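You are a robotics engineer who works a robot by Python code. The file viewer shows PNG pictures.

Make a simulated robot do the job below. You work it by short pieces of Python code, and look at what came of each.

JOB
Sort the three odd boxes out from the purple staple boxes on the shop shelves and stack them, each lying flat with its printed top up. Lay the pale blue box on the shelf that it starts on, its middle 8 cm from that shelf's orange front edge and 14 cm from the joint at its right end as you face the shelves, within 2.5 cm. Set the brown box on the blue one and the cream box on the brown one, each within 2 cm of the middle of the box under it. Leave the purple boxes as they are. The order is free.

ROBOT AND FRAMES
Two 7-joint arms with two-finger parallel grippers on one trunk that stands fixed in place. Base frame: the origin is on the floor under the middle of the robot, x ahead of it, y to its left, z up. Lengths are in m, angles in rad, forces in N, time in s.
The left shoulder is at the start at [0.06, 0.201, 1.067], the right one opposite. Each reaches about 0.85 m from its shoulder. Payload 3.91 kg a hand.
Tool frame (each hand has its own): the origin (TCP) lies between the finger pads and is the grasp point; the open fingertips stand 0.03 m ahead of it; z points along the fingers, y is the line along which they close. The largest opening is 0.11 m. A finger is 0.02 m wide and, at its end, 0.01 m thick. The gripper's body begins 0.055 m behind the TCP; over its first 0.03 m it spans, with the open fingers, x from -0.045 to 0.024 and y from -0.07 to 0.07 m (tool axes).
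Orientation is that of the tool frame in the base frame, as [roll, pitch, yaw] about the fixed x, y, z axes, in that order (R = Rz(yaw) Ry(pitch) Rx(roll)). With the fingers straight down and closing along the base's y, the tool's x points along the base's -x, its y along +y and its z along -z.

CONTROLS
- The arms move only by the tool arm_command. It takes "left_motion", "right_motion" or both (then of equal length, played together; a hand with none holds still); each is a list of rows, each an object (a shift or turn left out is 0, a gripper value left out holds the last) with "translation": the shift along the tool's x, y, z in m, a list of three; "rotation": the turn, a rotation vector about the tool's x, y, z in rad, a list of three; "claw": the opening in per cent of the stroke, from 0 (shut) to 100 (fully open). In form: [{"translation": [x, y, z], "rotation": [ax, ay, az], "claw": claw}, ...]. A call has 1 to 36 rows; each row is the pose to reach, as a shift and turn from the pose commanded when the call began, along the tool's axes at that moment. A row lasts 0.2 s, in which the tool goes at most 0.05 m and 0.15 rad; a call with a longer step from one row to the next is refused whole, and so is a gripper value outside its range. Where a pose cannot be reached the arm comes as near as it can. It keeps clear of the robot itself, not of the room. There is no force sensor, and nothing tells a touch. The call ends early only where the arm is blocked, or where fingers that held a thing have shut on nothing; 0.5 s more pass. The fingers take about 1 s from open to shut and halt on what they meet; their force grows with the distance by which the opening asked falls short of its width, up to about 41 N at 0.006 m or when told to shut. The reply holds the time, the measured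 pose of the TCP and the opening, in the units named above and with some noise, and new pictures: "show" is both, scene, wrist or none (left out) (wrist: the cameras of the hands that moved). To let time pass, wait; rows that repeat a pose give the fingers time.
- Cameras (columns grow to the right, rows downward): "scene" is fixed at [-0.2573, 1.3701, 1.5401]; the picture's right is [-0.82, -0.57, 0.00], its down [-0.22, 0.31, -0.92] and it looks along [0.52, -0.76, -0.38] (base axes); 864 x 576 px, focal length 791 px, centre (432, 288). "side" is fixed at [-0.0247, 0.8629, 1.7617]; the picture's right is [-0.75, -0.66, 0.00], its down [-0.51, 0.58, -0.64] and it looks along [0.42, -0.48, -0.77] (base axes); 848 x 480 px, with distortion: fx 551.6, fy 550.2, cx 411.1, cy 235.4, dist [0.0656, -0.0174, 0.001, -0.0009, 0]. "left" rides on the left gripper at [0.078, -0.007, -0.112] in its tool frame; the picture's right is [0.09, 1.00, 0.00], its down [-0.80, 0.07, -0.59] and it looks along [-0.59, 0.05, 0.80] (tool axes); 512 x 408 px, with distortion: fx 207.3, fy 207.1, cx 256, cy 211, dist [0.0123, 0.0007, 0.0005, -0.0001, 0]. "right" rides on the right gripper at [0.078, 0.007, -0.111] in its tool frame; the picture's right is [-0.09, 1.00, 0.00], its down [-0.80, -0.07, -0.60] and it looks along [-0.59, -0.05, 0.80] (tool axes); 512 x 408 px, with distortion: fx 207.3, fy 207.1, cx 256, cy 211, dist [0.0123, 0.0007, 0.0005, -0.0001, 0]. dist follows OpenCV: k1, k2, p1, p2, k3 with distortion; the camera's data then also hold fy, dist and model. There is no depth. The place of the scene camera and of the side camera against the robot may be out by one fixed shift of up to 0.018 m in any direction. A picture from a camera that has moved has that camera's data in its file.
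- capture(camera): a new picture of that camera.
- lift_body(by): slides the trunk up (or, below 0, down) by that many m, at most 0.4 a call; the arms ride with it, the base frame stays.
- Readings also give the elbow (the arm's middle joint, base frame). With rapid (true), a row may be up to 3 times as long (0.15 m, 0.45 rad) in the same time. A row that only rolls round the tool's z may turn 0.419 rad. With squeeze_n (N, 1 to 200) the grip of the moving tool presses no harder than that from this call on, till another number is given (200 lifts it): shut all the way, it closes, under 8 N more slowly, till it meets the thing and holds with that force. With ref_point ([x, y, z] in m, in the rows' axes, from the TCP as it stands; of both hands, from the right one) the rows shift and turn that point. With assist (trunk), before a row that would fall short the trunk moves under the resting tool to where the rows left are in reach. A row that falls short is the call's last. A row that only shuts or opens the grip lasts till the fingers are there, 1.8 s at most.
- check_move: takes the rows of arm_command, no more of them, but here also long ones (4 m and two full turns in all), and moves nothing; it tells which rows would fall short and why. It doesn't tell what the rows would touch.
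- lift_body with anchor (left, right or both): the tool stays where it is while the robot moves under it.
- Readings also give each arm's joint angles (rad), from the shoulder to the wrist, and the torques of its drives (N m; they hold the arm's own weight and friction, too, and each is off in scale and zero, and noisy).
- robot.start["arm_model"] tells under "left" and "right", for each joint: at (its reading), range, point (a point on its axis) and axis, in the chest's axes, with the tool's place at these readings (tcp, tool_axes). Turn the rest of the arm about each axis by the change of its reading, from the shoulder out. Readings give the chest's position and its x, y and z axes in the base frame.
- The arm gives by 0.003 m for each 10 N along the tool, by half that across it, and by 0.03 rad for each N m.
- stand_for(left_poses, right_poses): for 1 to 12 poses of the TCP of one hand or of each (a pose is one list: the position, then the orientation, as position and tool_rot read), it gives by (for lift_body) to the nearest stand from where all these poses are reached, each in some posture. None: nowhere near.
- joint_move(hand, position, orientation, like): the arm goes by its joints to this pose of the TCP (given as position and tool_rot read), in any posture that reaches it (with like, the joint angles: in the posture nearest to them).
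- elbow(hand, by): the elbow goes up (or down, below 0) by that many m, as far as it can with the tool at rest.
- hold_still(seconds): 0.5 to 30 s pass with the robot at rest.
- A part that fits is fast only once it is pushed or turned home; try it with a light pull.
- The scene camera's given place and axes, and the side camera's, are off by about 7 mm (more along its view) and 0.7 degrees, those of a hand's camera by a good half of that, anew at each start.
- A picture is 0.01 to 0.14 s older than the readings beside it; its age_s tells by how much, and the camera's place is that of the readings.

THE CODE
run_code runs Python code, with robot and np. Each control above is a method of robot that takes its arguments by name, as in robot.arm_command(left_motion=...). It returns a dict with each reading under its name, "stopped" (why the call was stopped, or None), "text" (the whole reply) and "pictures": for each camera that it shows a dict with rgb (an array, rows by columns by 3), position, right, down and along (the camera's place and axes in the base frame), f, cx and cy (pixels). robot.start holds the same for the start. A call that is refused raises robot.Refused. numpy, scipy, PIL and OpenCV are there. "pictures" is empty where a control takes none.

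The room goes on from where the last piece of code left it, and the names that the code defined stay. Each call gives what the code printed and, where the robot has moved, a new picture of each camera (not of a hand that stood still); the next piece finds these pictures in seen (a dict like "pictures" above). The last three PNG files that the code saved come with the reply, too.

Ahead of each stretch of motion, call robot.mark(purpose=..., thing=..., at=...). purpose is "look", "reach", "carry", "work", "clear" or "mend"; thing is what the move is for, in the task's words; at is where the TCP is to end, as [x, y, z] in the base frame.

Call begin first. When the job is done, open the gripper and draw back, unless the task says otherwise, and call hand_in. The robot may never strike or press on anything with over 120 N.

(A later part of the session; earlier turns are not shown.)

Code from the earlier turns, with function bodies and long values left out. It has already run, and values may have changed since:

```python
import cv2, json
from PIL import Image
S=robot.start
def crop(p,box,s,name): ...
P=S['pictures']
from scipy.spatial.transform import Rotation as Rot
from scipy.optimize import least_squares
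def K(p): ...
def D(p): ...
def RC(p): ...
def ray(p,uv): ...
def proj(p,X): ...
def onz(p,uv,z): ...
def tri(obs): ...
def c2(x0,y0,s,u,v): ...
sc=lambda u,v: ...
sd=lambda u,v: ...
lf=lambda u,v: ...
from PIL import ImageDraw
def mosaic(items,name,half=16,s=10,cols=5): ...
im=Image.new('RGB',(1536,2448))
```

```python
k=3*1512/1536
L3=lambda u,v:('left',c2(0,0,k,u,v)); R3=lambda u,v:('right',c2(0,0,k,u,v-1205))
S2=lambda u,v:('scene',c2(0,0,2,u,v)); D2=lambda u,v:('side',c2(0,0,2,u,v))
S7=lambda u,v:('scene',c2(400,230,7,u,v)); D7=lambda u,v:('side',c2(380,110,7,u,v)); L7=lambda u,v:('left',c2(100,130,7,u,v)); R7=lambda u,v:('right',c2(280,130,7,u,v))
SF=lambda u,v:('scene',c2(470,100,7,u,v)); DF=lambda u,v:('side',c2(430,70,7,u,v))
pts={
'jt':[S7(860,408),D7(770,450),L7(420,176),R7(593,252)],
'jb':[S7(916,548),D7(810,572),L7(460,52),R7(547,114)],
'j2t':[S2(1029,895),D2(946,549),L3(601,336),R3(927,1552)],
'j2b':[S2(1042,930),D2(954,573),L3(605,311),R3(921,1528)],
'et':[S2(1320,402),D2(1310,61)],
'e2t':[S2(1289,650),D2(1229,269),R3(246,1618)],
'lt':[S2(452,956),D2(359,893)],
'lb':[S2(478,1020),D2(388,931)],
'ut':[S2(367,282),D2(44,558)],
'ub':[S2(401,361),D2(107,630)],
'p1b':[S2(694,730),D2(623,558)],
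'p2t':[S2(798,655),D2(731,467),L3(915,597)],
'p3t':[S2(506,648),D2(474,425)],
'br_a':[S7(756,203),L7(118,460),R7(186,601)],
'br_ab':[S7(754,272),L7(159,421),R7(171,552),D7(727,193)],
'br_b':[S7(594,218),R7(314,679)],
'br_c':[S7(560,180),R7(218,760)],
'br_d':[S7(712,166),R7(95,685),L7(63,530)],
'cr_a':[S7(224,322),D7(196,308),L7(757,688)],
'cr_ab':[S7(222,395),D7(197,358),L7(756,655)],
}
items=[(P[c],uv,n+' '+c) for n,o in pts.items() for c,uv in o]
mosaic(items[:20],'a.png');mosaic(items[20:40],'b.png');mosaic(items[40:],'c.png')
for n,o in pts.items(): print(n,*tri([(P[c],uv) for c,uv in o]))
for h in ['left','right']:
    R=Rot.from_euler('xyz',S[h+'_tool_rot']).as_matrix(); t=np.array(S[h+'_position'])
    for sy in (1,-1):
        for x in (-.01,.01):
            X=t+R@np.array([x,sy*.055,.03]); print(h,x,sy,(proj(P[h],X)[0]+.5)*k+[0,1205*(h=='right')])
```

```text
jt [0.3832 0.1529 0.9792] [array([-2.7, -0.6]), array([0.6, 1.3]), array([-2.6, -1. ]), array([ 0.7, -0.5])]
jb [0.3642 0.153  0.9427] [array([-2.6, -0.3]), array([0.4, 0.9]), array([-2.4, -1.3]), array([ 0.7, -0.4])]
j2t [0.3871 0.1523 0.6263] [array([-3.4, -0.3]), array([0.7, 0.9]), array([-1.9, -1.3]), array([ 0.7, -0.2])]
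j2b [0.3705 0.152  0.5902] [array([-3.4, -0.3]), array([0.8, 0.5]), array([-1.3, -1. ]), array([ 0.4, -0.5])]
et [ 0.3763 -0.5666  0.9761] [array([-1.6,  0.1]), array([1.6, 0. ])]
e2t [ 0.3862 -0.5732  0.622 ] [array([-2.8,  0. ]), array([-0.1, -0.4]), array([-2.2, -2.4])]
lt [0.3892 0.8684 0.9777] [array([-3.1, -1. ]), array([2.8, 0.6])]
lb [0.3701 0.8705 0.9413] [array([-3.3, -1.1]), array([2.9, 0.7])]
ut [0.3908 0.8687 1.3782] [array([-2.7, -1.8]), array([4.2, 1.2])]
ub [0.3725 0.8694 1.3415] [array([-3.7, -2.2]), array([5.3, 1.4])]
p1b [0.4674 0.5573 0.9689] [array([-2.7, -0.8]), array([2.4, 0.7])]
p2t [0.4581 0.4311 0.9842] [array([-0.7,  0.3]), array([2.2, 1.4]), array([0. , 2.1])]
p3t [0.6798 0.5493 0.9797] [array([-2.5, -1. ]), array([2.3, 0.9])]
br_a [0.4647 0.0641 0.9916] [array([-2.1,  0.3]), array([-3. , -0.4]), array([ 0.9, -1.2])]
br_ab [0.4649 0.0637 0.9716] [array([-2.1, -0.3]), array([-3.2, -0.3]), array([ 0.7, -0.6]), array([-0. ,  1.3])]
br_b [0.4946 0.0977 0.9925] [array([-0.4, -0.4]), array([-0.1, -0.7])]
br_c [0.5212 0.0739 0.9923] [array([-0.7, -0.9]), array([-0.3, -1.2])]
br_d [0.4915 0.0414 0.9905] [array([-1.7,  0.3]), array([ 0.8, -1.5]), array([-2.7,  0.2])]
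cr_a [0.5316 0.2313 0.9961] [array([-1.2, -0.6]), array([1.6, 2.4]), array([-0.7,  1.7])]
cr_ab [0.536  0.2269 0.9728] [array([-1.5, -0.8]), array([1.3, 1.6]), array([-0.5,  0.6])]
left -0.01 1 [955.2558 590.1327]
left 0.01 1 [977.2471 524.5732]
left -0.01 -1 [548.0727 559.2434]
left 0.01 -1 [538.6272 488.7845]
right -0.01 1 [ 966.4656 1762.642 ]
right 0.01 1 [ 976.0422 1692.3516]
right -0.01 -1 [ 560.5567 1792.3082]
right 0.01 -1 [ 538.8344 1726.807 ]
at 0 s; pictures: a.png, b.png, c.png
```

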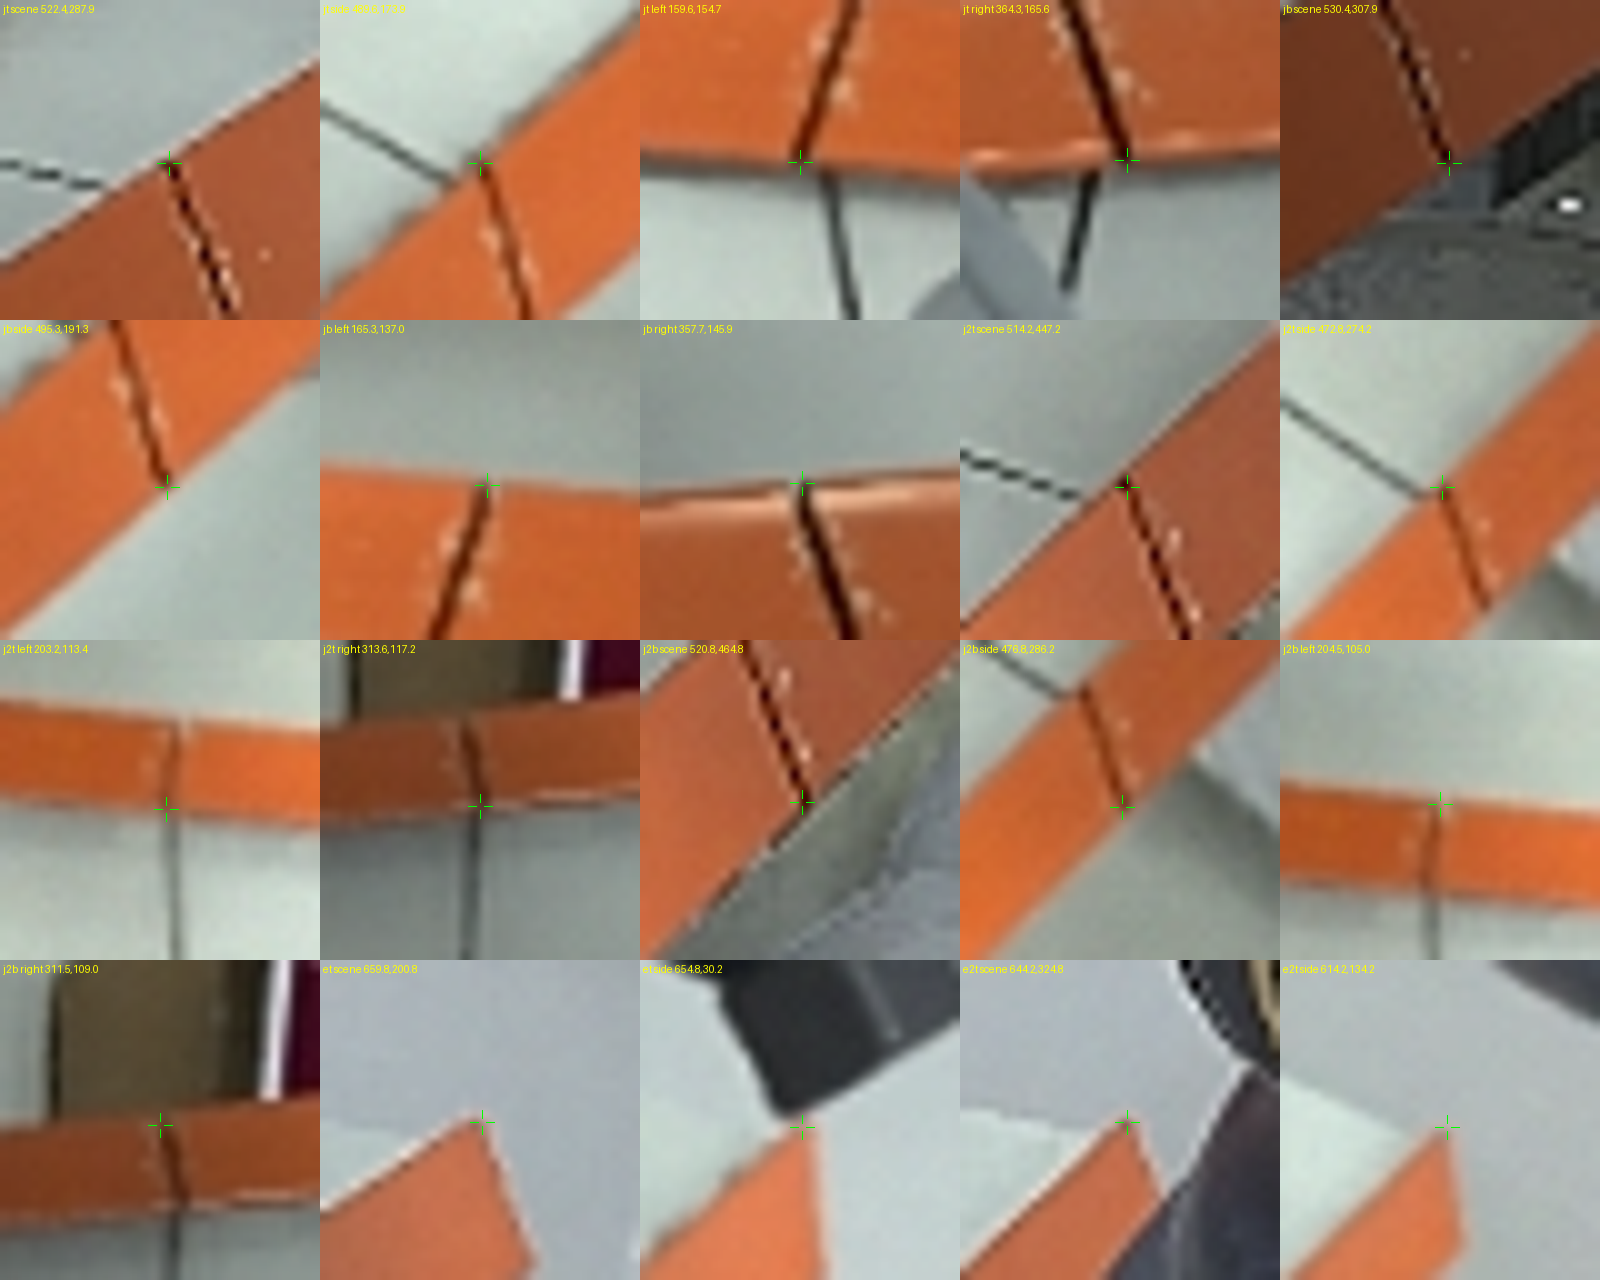

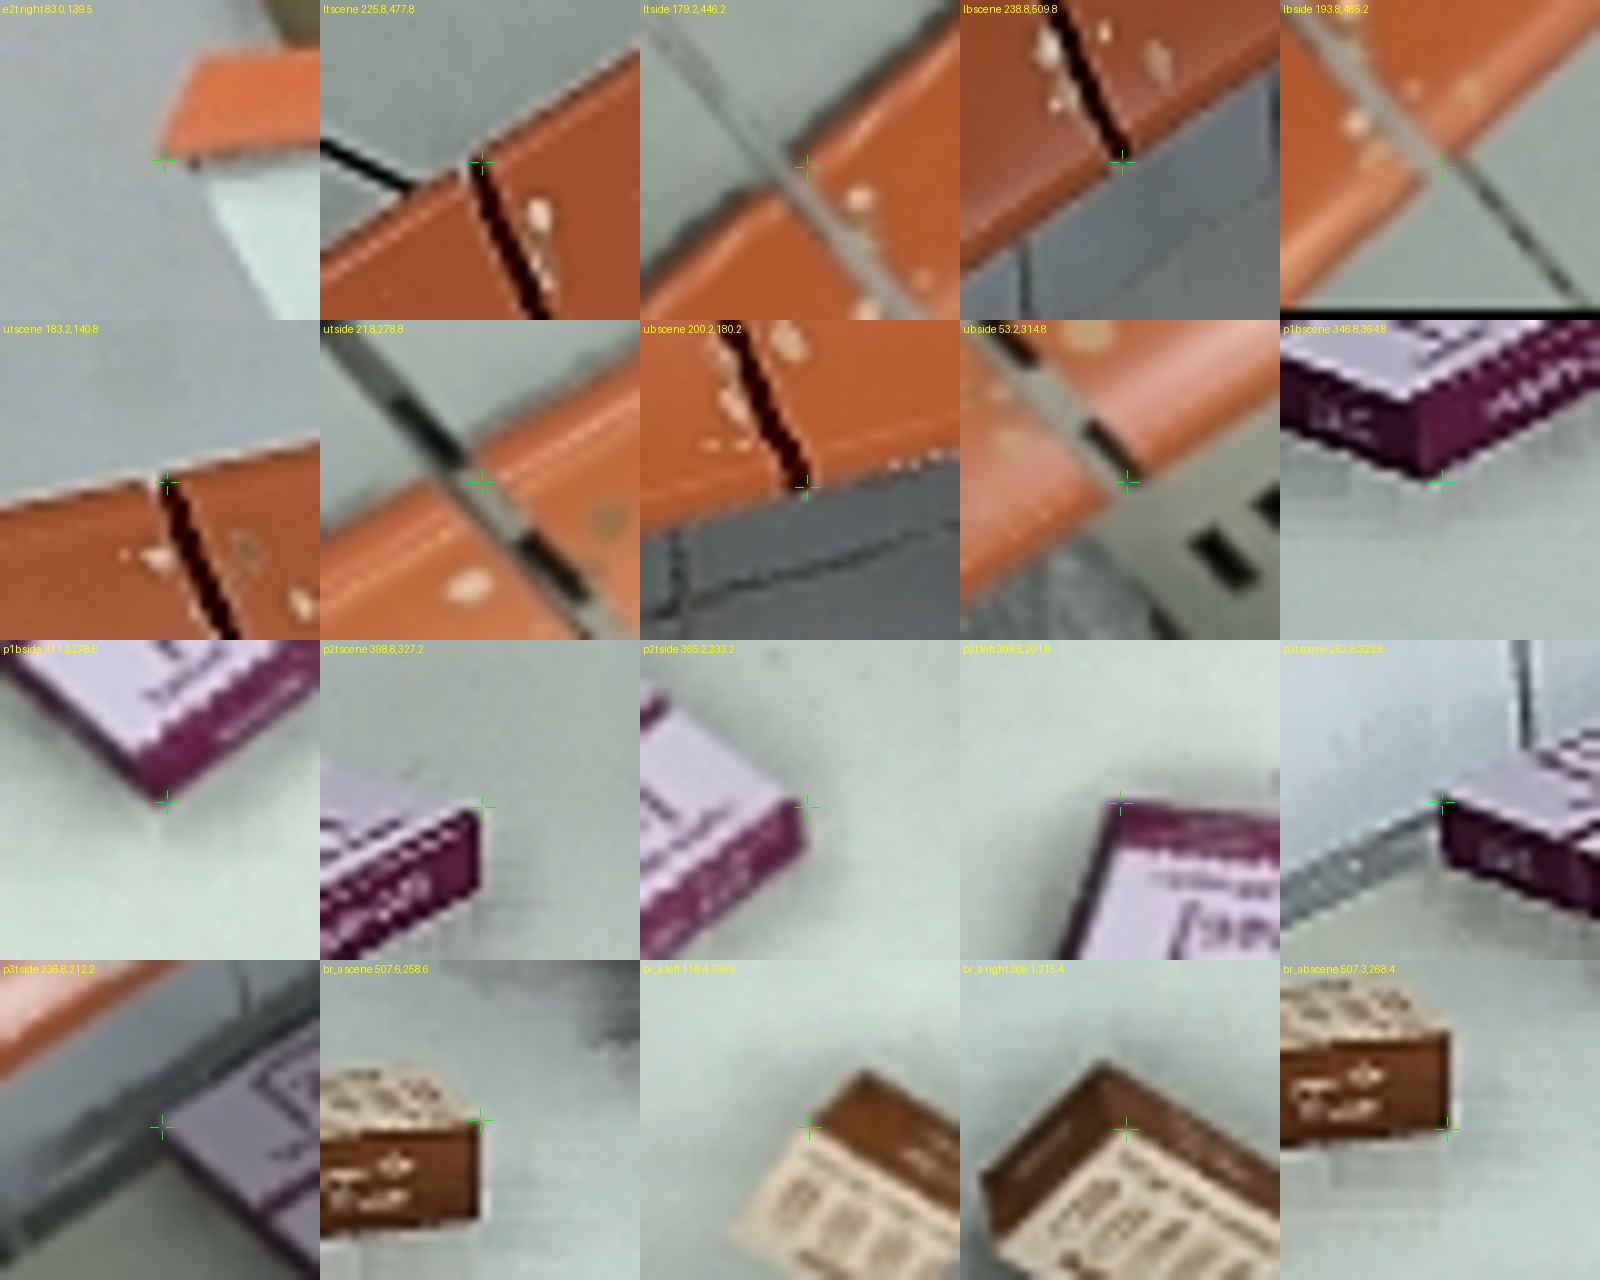

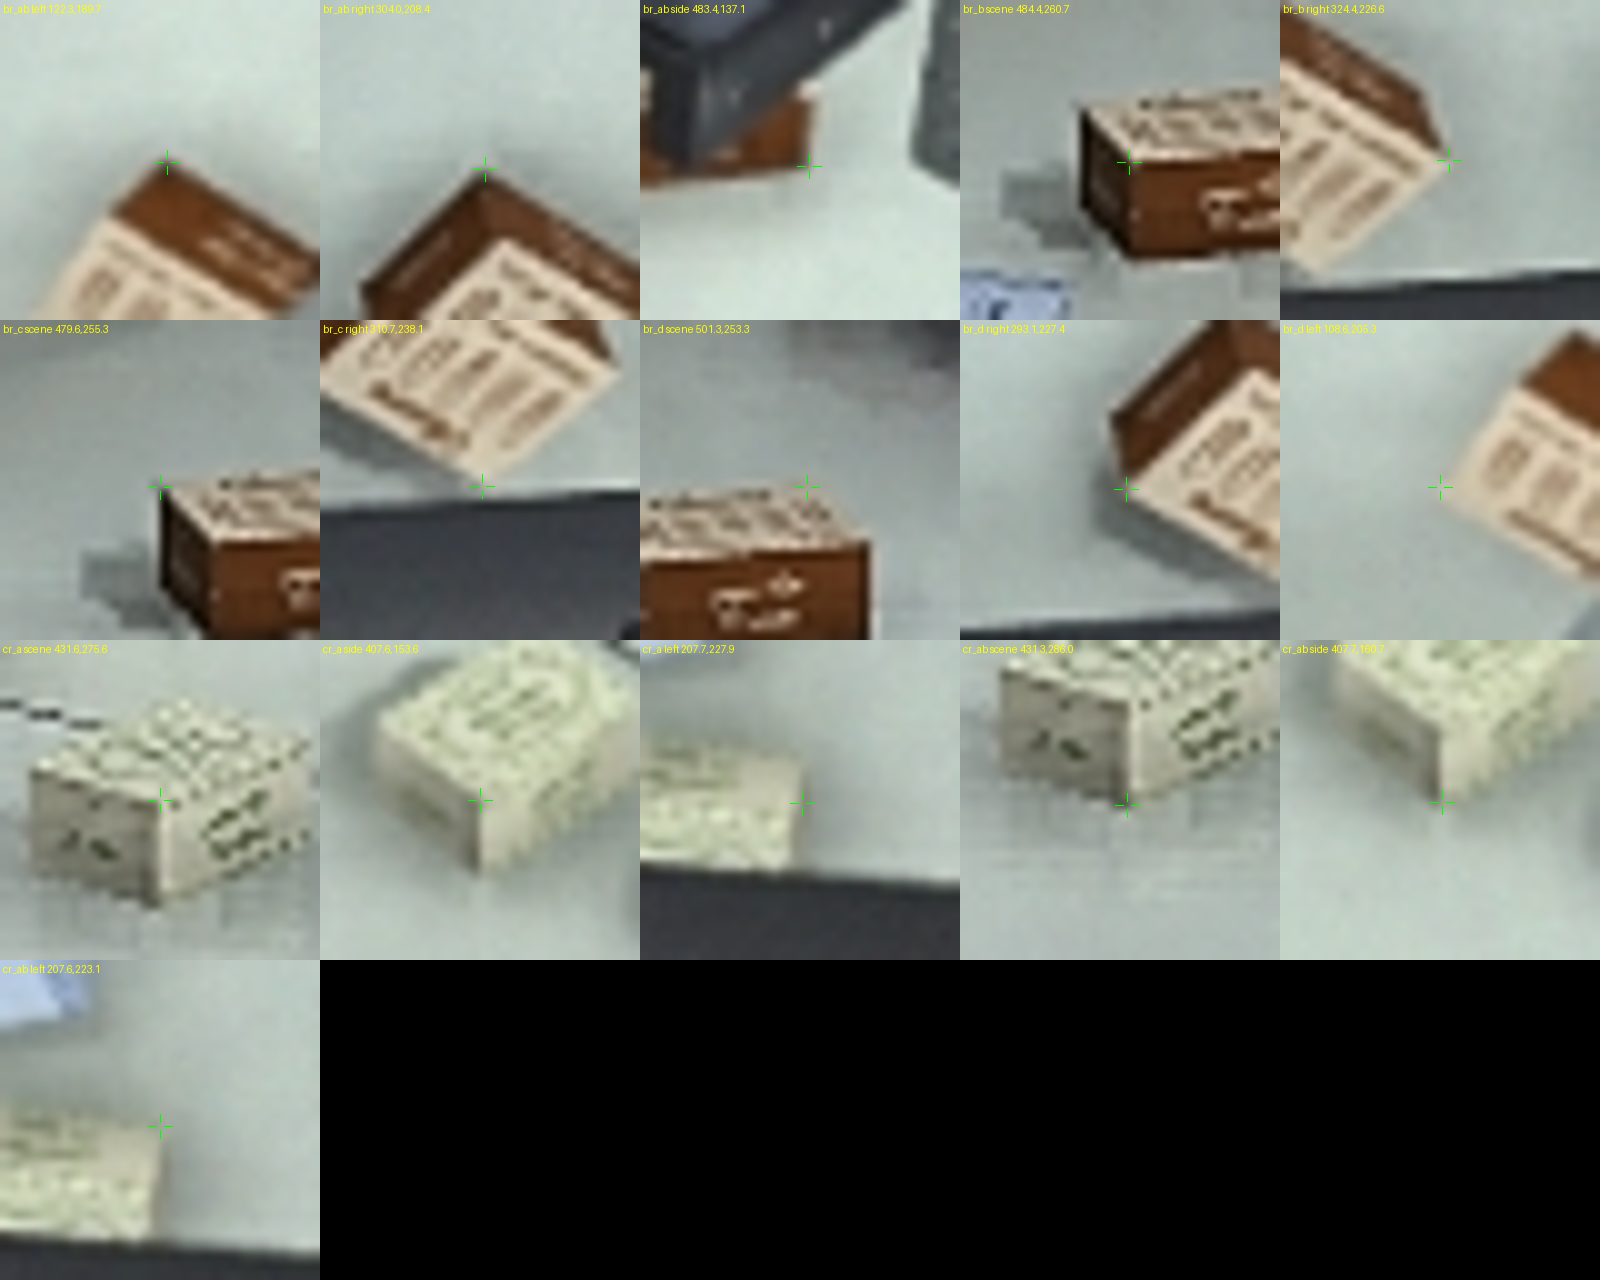

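```python
pts['p2t']=[S2(798,655),('side',(364.3,232.3)),('left',(309.2,206.3))]
pts['p1b']=[('scene',(345.3,365.0)),('side',(310.4,279.0))]
pts['lt']=[('scene',(224.6,478.0)),('side',(177.3,446.6))]
pts['ut']=[('scene',(182.3,140.6)),('side',(19.5,277.3))]
pts['ub']=[('scene',(199.0,180.8)),('side',(53.2,315.6))]
def T(r,h): return Rot.from_euler('xyz',r[h+'_tool_rot']).as_matrix(),np.array(r[h+'_position'])
def tp(r,h,x,y,z=.03):
    R,t=T(r,h); return t+R@np.array([x,y,z])
e=.0095
known=[(tp(S,'left',-e,.064),SF(130,850)),(tp(S,'left',e,.064),SF(207,866)),(tp(S,'left',e,.055),SF(226,855)),(tp(S,'left',-e,-.055),SF(400,724)),(tp(S,'left',e,-.055),SF(474,735)),
(tp(S,'right',-e,-.055),SF(993,557)),(tp(S,'right',e,-.055),SF(1060,566)),
(tp(S,'left',-e,.064),DF(113,745)),(tp(S,'left',e,.064),DF(184,786)),(tp(S,'left',e,.055),DF(208,763)),(tp(S,'left',-e,-.055),DF(448,468)),(tp(S,'left',e,-.055),DF(517,505)),(tp(S,'right',-e,.064),DF(944,170)),
(tp(S,'left',e,.055),L3(984,531)),(tp(S,'left',-e,.055),L3(962,592)),(tp(S,'left',e,-.055),L3(553,493)),(tp(S,'left',-e,-.055),L3(562,558)),
(tp(S,'right',e,.055),R3(988,1696)),(tp(S,'right',-e,.055),R3(977,1762)),(tp(S,'right',e,-.055),R3(545,1735)),(tp(S,'right',-e,-.055),R3(565,1795))]
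cams=['scene','side','left','right']
def adj(p,c):
    q=dict(p); R=RC(p); U,_,V=np.linalg.svd(R); R=U@V
    q['position']=np.array(p['position'])+R@c[:3]; R2=R@Rot.from_rotvec(c[3:]).as_matrix()
    q['right'],q['down'],q['along']=R2.T; q['cx']=p['cx']-.5; q['cy']=p['cy']-.5; return q
names=list(pts)
X0=np.array([tri([(P[c],uv) for c,uv in pts[n]])[0] for n in names])
def res(x):
    C=x[:24].reshape(4,6); X=dict(zip(names,x[24:].reshape(-1,3))); Q={c:adj(P[c],C[i]) for i,c in enumerate(cams)}
    r=[]
    for n in names:
        for c,uv in pts[n]: r+=list((proj(Q[c],X[n])[0]-uv)/.5)
    for Y,(c,uv) in known: r+=list((proj(Q[c],Y)[0]-uv)/.8)
    for i in range(4):
        r+=list(C[i,:3]/(.012 if i<2 else .004))+list(C[i,3:]/(.012 if i<2 else .007))
    r+=[(X['jt'][2]-X['et'][2])/.002,(X['jt'][2]-X['lt'][2])/.002]+list((X['jt']-X['j2t'])[1:2]/.002)+list((X['lt']-X['ut'])[1:2]/.002)
    return np.array(r)
sol=least_squares(res,np.r_[np.zeros(24),X0.ravel()],loss='soft_l1',x_scale=.01)
CC=dict(zip(cams,sol.x[:24].reshape(4,6))); XX=dict(zip(names,sol.x[24:].reshape(-1,3)))
print(np.sqrt(np.mean(sol.fun**2)),abs(sol.fun).max())
for c in cams: print(c,CC[c])
for n in names: print(n,XX[n])
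Q={c:adj(P[c],CC[c]) for c in cams}
crop(P['scene'],(412,255,492,300),18,'a.png')
crop(P['side'],(390,128,460,178),18,'b.png')
crop(P['left'],(170,185,220,240),18,'c.png')
```

```text
0.4603009985950788 3.3575494304255926
scene [ 0.006  -0.0002  0.0114  0.001  -0.007   0.0007]
side [ 0.0039  0.0019  0.013   0.0021 -0.0009 -0.0064]
left [-0.0016 -0.0004 -0.0031  0.0024 -0.0083 -0.0075]
right [-0.0019 -0.0014  0.0018  0.001  -0.0045  0.0064]
jt [0.3852 0.1495 0.9773]
jb [0.366  0.1497 0.9413]
j2t [0.3887 0.1485 0.6268]
j2b [0.3721 0.148  0.5908]
et [ 0.3814 -0.5581  0.9769]
e2t [ 0.3887 -0.5689  0.6245]
lt [0.3877 0.8637 0.9774]
lb [0.3683 0.8638 0.9405]
ut [0.3885 0.8638 1.3748]
ub [0.3693 0.8647 1.3375]
p1b [0.4665 0.5565 0.969 ]
p2t [0.4618 0.428  0.9839]
p3t [0.6749 0.5488 0.9804]
br_a [0.4683 0.0599 0.9901]
br_ab [0.4677 0.0599 0.9694]
br_b [0.4996 0.0957 0.9895]
br_c [0.5265 0.0717 0.9891]
br_d [0.4954 0.0368 0.989 ]
cr_a [0.5356 0.2272 0.9932]
cr_ab [0.5395 0.2225 0.9692]
at 0 s; pictures: a.png, b.png, c.png
```

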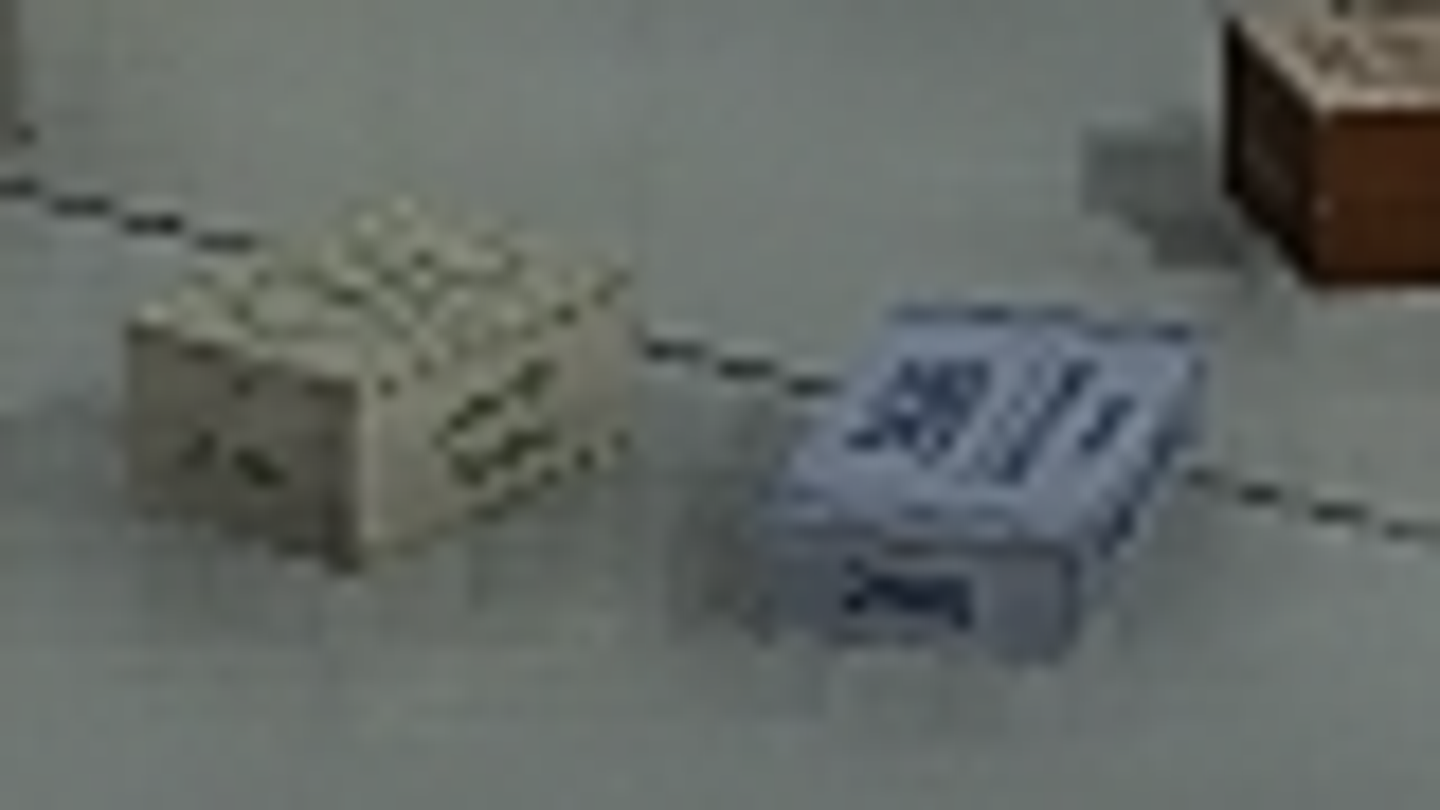

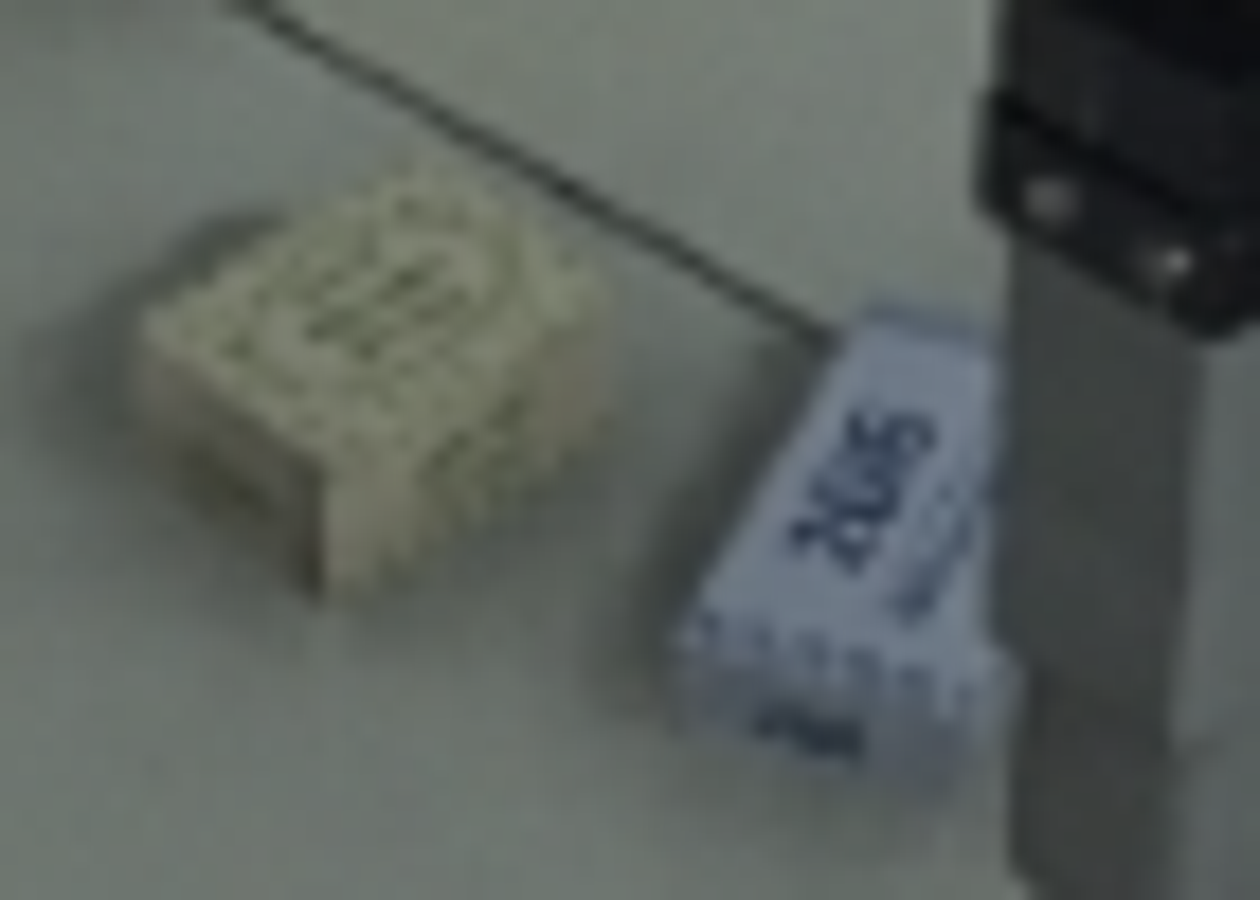

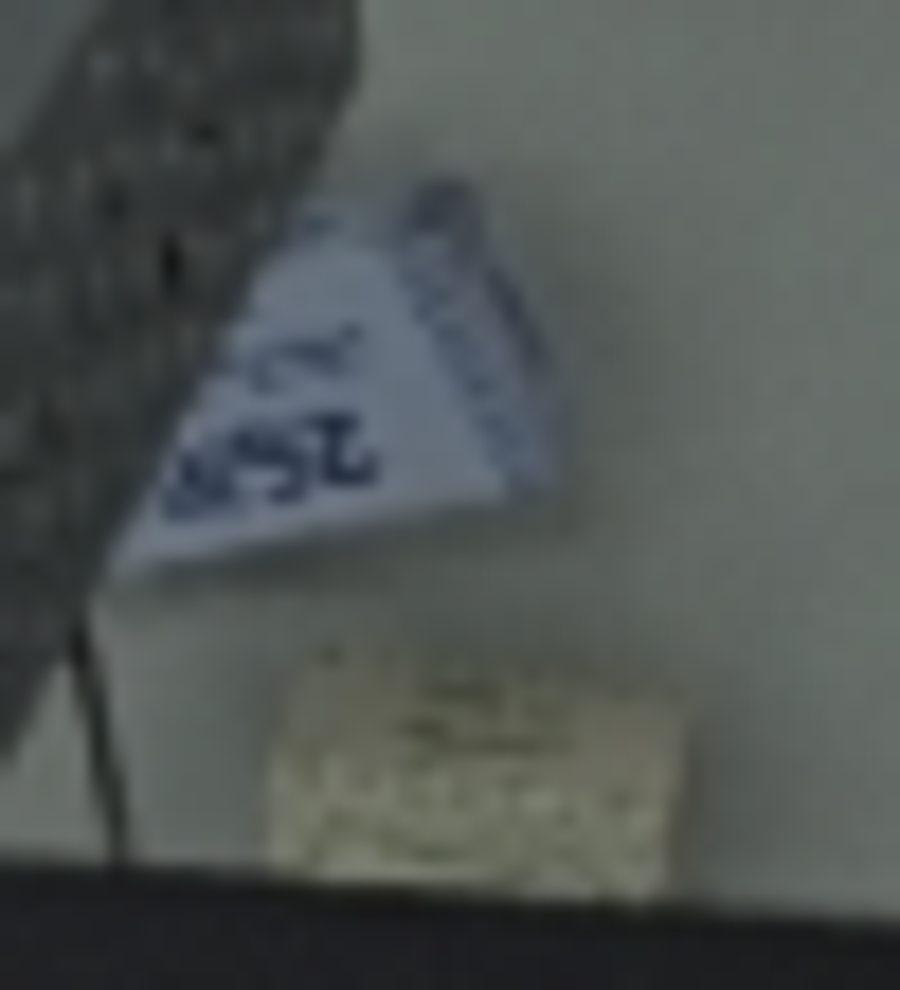

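```python
Sa=lambda u,v:('scene',c2(412,255,18,u,v)); Da=lambda u,v:('side',c2(390,128,18,u,v)); La=lambda u,v:('left',c2(170,185,18,u,v))
def corner(b,c):
    x,y,z0,yaw,w,l,h=b; R=Rot.from_euler('z',yaw).as_matrix()
    return np.array([x,y,z0])+R@np.array([c[0]*w/2,c[1]*l/2,c[2]*h])
obs={'blue':[((1,1,1),Sa(752,522)),((-1,1,1),Sa(1075,545)),((-1,-1,1),Sa(1205,325)),((1,-1,1),Sa(895,303)),((-1,1,0),Sa(1072,662)),((1,1,0),Sa(755,638)),
 ((1,1,1),Da(672,645)),((1,-1,1),Da(868,290)),((-1,1,0),Da(965,797)),((1,1,0),Da(672,725)),((1,1,1),La(545,488)),((-1,1,0),La(465,175)),((-1,1,1),La(432,228))],
'cream':[((1,1,1),Sa(125,322)),((-1,1,1),Sa(362,385)),((-1,-1,1),Sa(634,262)),((1,-1,1),Sa(400,200)),((-1,1,0),Sa(360,575)),((1,1,0),Sa(127,507)),((-1,-1,0),Sa(634,445)),
 ((1,1,1),Da(137,328)),((-1,1,1),Da(328,462)),((-1,-1,1),Da(612,280)),((1,-1,1),Da(420,158)),((-1,1,0),Da(328,607)),((-1,-1,0),Da(612,420)),((-1,1,0),La(690,700)),((-1,-1,1),La(270,755)),((-1,-1,0),La(298,650))],
'brown':[((-1,-1,1),o) for o in pts['br_a']]+[((-1,-1,0),o) for o in pts['br_ab']]+[((-1,1,1),o) for o in pts['br_b']]+[((1,1,1),o) for o in pts['br_c']]+[((1,-1,1),o) for o in pts['br_d']]+[((-1,1,0),Sa(1315,290)),((1,1,0),Sa(1226,190))]}
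B={}
for n,b0 in dict(blue=[.48,.19,.969,.3,.035,.06,.015],cream=[.55,.2,.969,0,.035,.05,.02],brown=[.5,.06,.969,-.7,.035,.05,.02]).items():
    f=lambda b:np.r_[np.concatenate([proj(Q[c],corner(b,k_))[0]-uv for k_,(c,uv) in obs[n]]),(b[2]-.969)/.002]
    s=least_squares(f,b0,x_scale=.01); B[n]=s.x; print(n,s.x,np.degrees(s.x[3]),np.sqrt(np.mean(s.fun**2)))
print(onz(Q['side'],c2(380,110,7,105,92),.969),onz(Q['side'],c2(380,110,7,750,465),.969))
print(tri([(Q['scene'],c2(0,0,2,630,235)),(Q['side'],c2(0,0,2,430,338))]))
print(tri([(Q['scene'],c2(0,0,2,927,217)),(Q['side'],c2(0,0,2,848,142))]))
```

```text
blue [0.4914 0.1763 0.9689 0.343  0.034  0.064  0.0129] 19.655294453964952 0.29629206807563596
cream [ 0.5529  0.1991  0.9692 -0.0768  0.0319  0.0459  0.0209] -4.399699839116805 0.23174329138872646
brown [ 0.4971  0.0661  0.9689 -0.7158  0.0352  0.0473  0.0207] -41.01385399726292 0.27070627928663143
[0.6426 0.1501 0.969 ] [0.3905 0.1505 0.969 ]
(array([0.3812, 0.6829, 1.3719]), [array([-0.7, -0.4]), array([0.9, 0.4])])
(array([0.3676, 0.3856, 1.3413]), [array([0.3, 0.1]), array([-0.3, -0.1])])
at 0 s; pictures: none, as the robot has not moved
```

```python
from scipy.interpolate import PchipInterpolator
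def ony(p,uv,y):
    o,d=ray(p,uv); return o+d*(y-o[1])/d[1]
for uv in [(1040,66),(1125,70),(1245,86),(983,118)]: print(ony(Q['scene'],c2(0,0,2,*uv),.314))
R0=np.diag([-1.,1,-1]); TILT=np.radians(18); ZS=.969
def RR(yaw,tilt): return Rot.from_euler('z',yaw).as_matrix()@Rot.from_euler('y',-tilt).as_matrix()@R0
GP=.025   # grip point along the fingers
def tcp(w): # w = x,y,z of grip point, yaw, tilt, opening
    R=RR(w[3],w[4]); return np.array(w[:3])-R[:,2]*GP,R
LOW=(.03-GP)*np.cos(TILT)+.01*np.sin(TILT); print('lowest corner under grip point',LOW, RR(0,TILT))
def pose6(w):
    t,R=tcp(w); return list(t)+list(Rot.from_matrix(R).as_euler('xyz'))
TGT=np.array([.461,.290])
ps=[pose6([B[n][0],B[n][1],ZS+.011,B[n][3],TILT]) for n in B]+[pose6([*TGT,ZS+z,0,TILT]) for z in (.011,.07)]
print(np.array(ps)); print(robot.stand_for(left_poses=ps))
```

```text
[0.3196 0.314  1.4427]
[0.2526 0.314  1.4429]
[0.1643 0.314  1.4365]
[0.3659 0.314  1.404 ]
lowest corner under grip point 0.00784545252522524 [[-0.9511  0.      0.309 ]
 [ 0.      1.      0.    ]
 [-0.309   0.     -0.9511]]
[[ 0.4842  0.1737  1.0038 -3.1416  0.3142 -2.7985]
 [ 0.5452  0.1997  1.0038 -3.1416  0.3142  3.0648]
 [ 0.4913  0.0711  1.0038  3.1416  0.3142  2.4258]
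 [ 0.4533  0.29    1.0038  3.1416  0.3142  3.1416]
 [ 0.4533  0.29    1.0628  3.1416  0.3142  3.1416]]
{'stopped': None, 'text': 'by: 0.0', 'by': 0.0, 'pictures': {}}
at 0 s; pictures: scene, side
```

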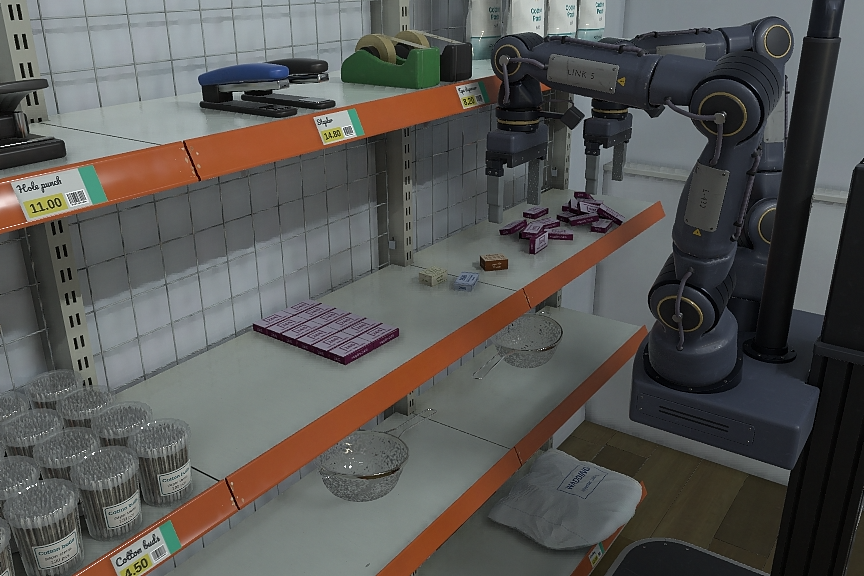

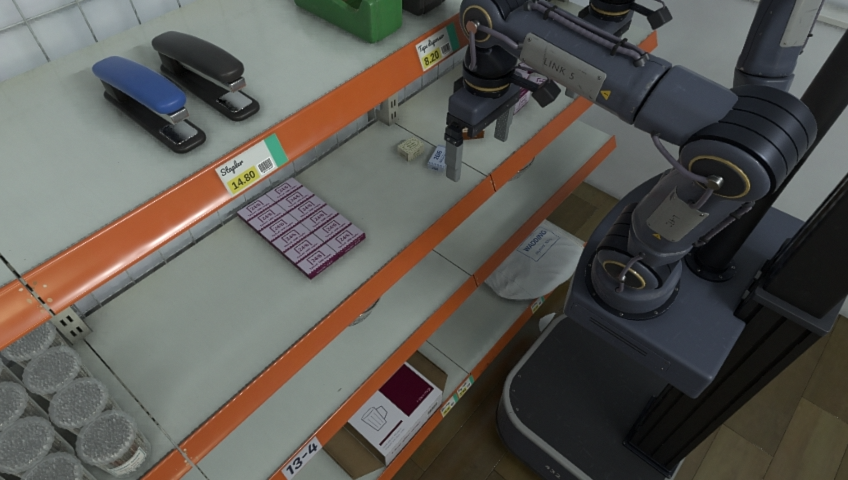

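```python
crop(P['scene'],(480,20,660,150),7,'a.png')
crop(P['side'],(440,0,690,110),6,'b.png')
print(tri([(Q['scene'],c2(0,0,2,1008,120)),(Q['side'],c2(0,0,2,946,56))]))
print(tri([(Q['scene'],c2(0,0,2,1016,118)),(Q['side'],c2(0,0,2,955,48))]))
# upper lip lower edge along y
for uv in [(401,361),(600,300),(800,252),(990,205),(1095,181)]: print(onz(Q['scene'],c2(0,0,2,*uv),1.3378))
for uv in [(107,630),(400,436),(700,238),(900,112)]: print(onz(Q['side'],c2(0,0,2,*uv),1.3378))
```

```text
(array([0.3153, 0.3629, 1.4099]), [array([0.7, 0.1]), array([-0.8, -0.2])])
(array([0.3153, 0.3534, 1.4106]), [array([0.1, 0. ]), array([-0.2, -0. ])])
[0.3688 0.8634 1.3378]
[0.3837 0.7072 1.3378]
[0.3756 0.5278 1.3378]
[0.3687 0.2957 1.3378]
[0.3587 0.1411 1.3378]
[0.3698 0.8643 1.3378]
[0.3719 0.7194 1.3378]
[0.3724 0.5126 1.3378]
[0.3668 0.333  1.3378]
at 0 s; pictures: a.png, b.png
```

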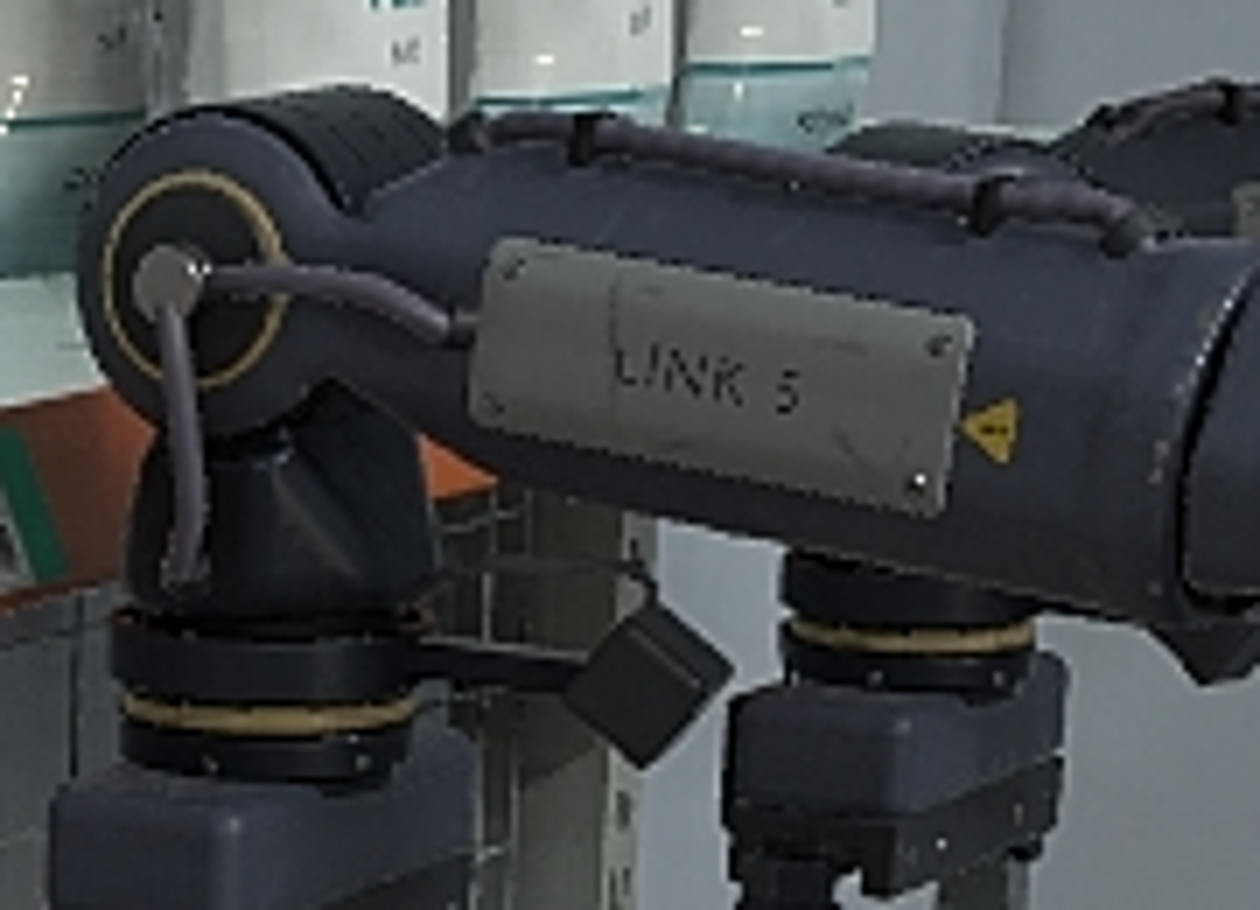

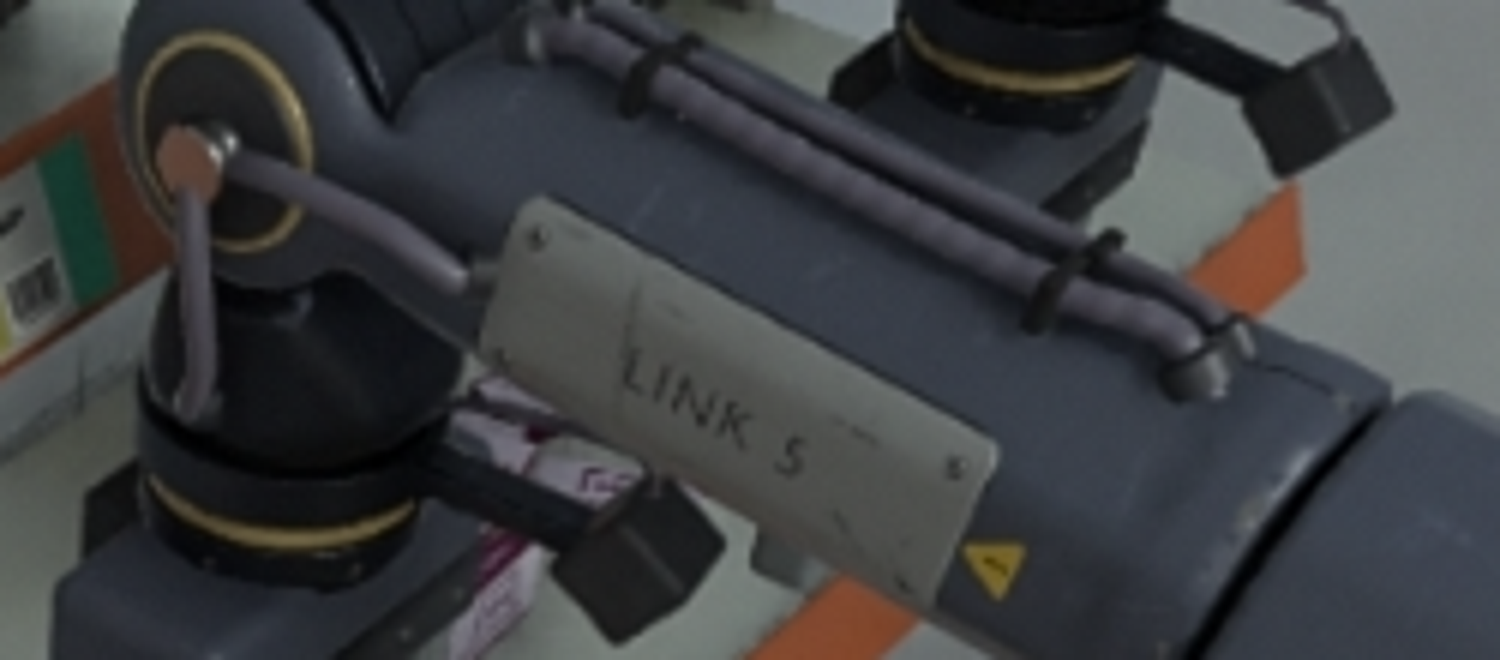

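```python
ZG=ZS+LOW+.0025
wb=np.array([B['blue'][0],B['blue'][1],ZG,B['blue'][3],TILT,.088])
robot.mark(purpose='reach',thing='pale blue box',at=[float(v) for v in tcp(wb)[0]])
r=robot.lift_body(by=-.14,anchor='right'); print(r['text'])
```

```text
t: 2.6
left_position: [0.3162, 0.3156, 1.0686]
left_tool_rot: [-3.141, -0.002, 3.141]
left_width: 0.1101
left_joint angles: [0.033, -0.162, 0.068, 1.637, -0.34, 1.674, 0.0]
left_joint torques: [-0.9, -2.84, 1.83, -5.98, 0.08, -0.17, 0.03]
left_elbow: [0.0052, 0.3149, 1.2417]
right_position: [0.3079, -0.015, 1.1777]
right_tool_rot: [-3.14, -0.002, 3.141]
right_width: 0.1101
right_joint angles: [-0.777, 0.318, 0.223, 1.122, -0.281, 1.997, 0.92]
right_joint torques: [-2.09, -7.54, 1.23, -5.78, 0.08, -0.03, 0.06]
right_elbow: [0.1329, -0.244, 1.2534]
trunk travel left (down, up): [-0.371, 0.219]
chest position: [0.0013, 0.0003, 0.928]
chest axes: [[1.0, 0.0, -0.0009], [0.0, 1.0, -0.0006], [0.0009, 0.0006, 1.0]]
at 3 s; pictures: scene, left, side
```

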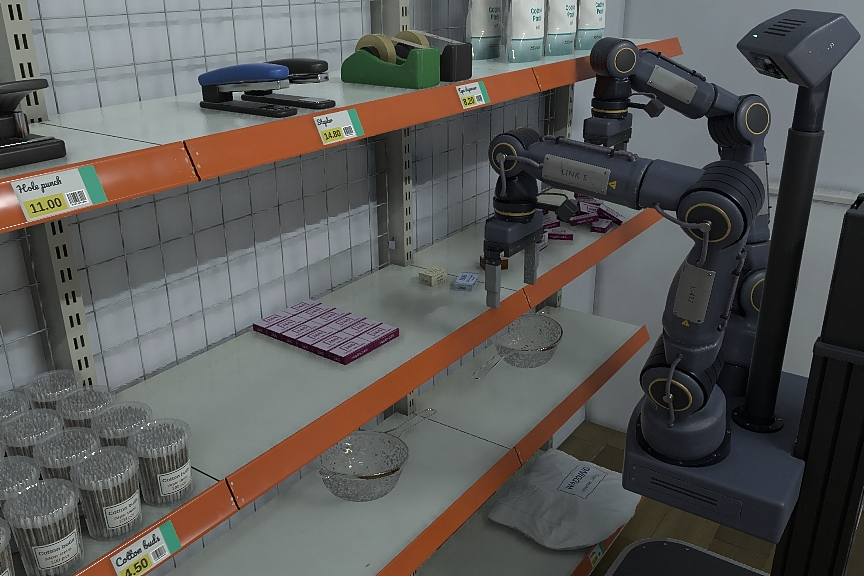

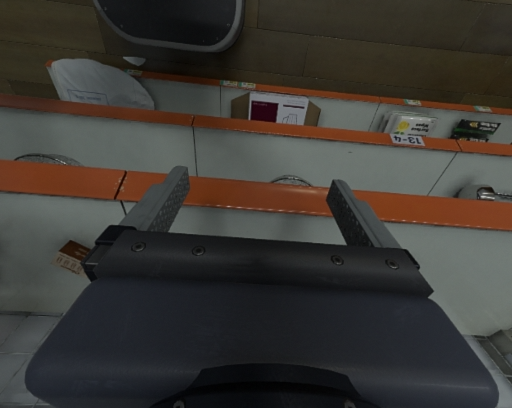

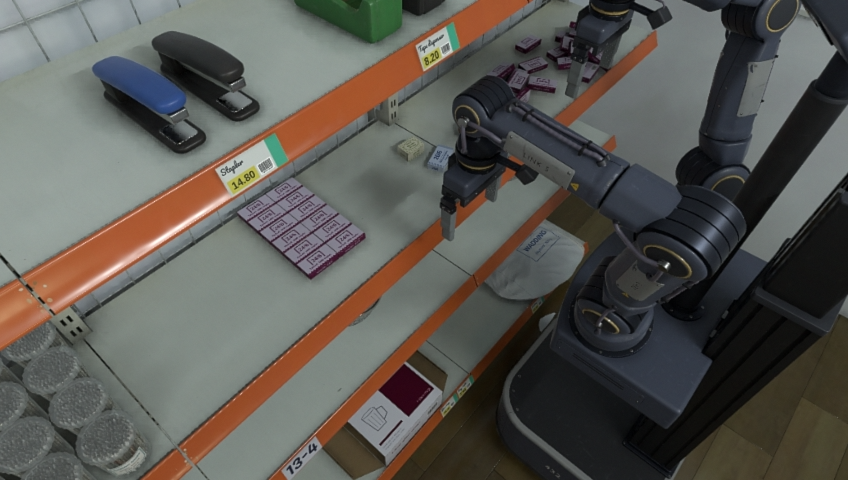

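```python
hist=[(r,dict(seen))]
cur=np.array([.3163,.3152,1.0685-GP,0,0,.11])
def plan(ws,speed=.16,rs=.6,start=None,minrows=3):
    W=np.array([cur if start is None else start]+[np.array(w,float) for w in ws])
    d=[max(np.linalg.norm(b[:3]-a[:3])/speed,np.linalg.norm(b[3:5]-a[3:5])/rs,.05) for a,b in zip(W[:-1],W[1:])]
    s=np.r_[0,np.cumsum(d)]; f=PchipInterpolator(s,W)
    t0,R0_=tcp(W[0]); n=max(minrows,int(np.ceil(s[-1]*1.3/.2)))
    while True:
        u=np.arange(1,n+1)/n; u=.35*u+.65*(3*u**2-2*u**3)
        path=f(u*s[-1]); rows=[];ok=True;tp_,Rp=t0,R0_
        for w in path:
            t,R=tcp(w)
            if np.linalg.norm(t-tp_)>.048 or Rot.from_matrix(Rp.T@R).magnitude()>.145: ok=False
            tp_,Rp=t,R
            rows.append(dict(translation=(R0_.T@(t-t0)).tolist(),rotation=Rot.from_matrix(R0_.T@R).as_rotvec().tolist(),claw=float(np.clip(w[5]/.11*100,0,100))))
        if ok: return rows,path
        n+=1
def meas(r):
    R,t=T(r,'left'); return np.r_[t+R[:,2]*GP,np.arctan2(-R[0,1],R[1,1]),np.arcsin(-R[2,0]),r['left_width'],R[2,1]]
def go(rows,w,**kw):
    global cur,r
    r=robot.arm_command(left_motion=rows,**kw); cur=np.array(w,float)
    print(r['text']); print('stopped',r['stopped'],'\ncmd',cur,'\nmeas',meas(r)); return r
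def back(w,d):
    w=np.array(w,float); w[:3]-=RR(w[3],w[4])[:,2]*d; return w
pre=back(wb,.032)
mid=np.array([.42,.215,1.03,wb[3]*.65,TILT*.85,.095])
rows,path=plan([mid,pre]); print(path)
c=robot.check_move(left_motion=rows); print(c)
```

```text
[[0.3242 0.3059 1.0434 0.0182 0.0307 0.1087]
 [0.337  0.2917 1.0427 0.047  0.0768 0.1066]
 [0.3537 0.2742 1.041  0.0839 0.1302 0.1041]
 [0.3733 0.2551 1.0383 0.1262 0.1834 0.1012]
 [0.3948 0.2358 1.0347 0.1712 0.2293 0.0983]
 [0.4167 0.2176 1.0306 0.2162 0.2631 0.0954]
 [0.4379 0.2016 1.0256 0.2586 0.2861 0.0928]
 [0.457  0.1885 1.0193 0.2957 0.3024 0.0907]
 [0.4724 0.1789 1.0135 0.3247 0.3111 0.089 ]
 [0.4821 0.173  1.0098 0.343  0.3142 0.088 ]]
{'stopped': None, 'text': 'every row is in reach', 'every row is in reach': '', 'pictures': {}}
at 3 s; pictures: scene, side
```

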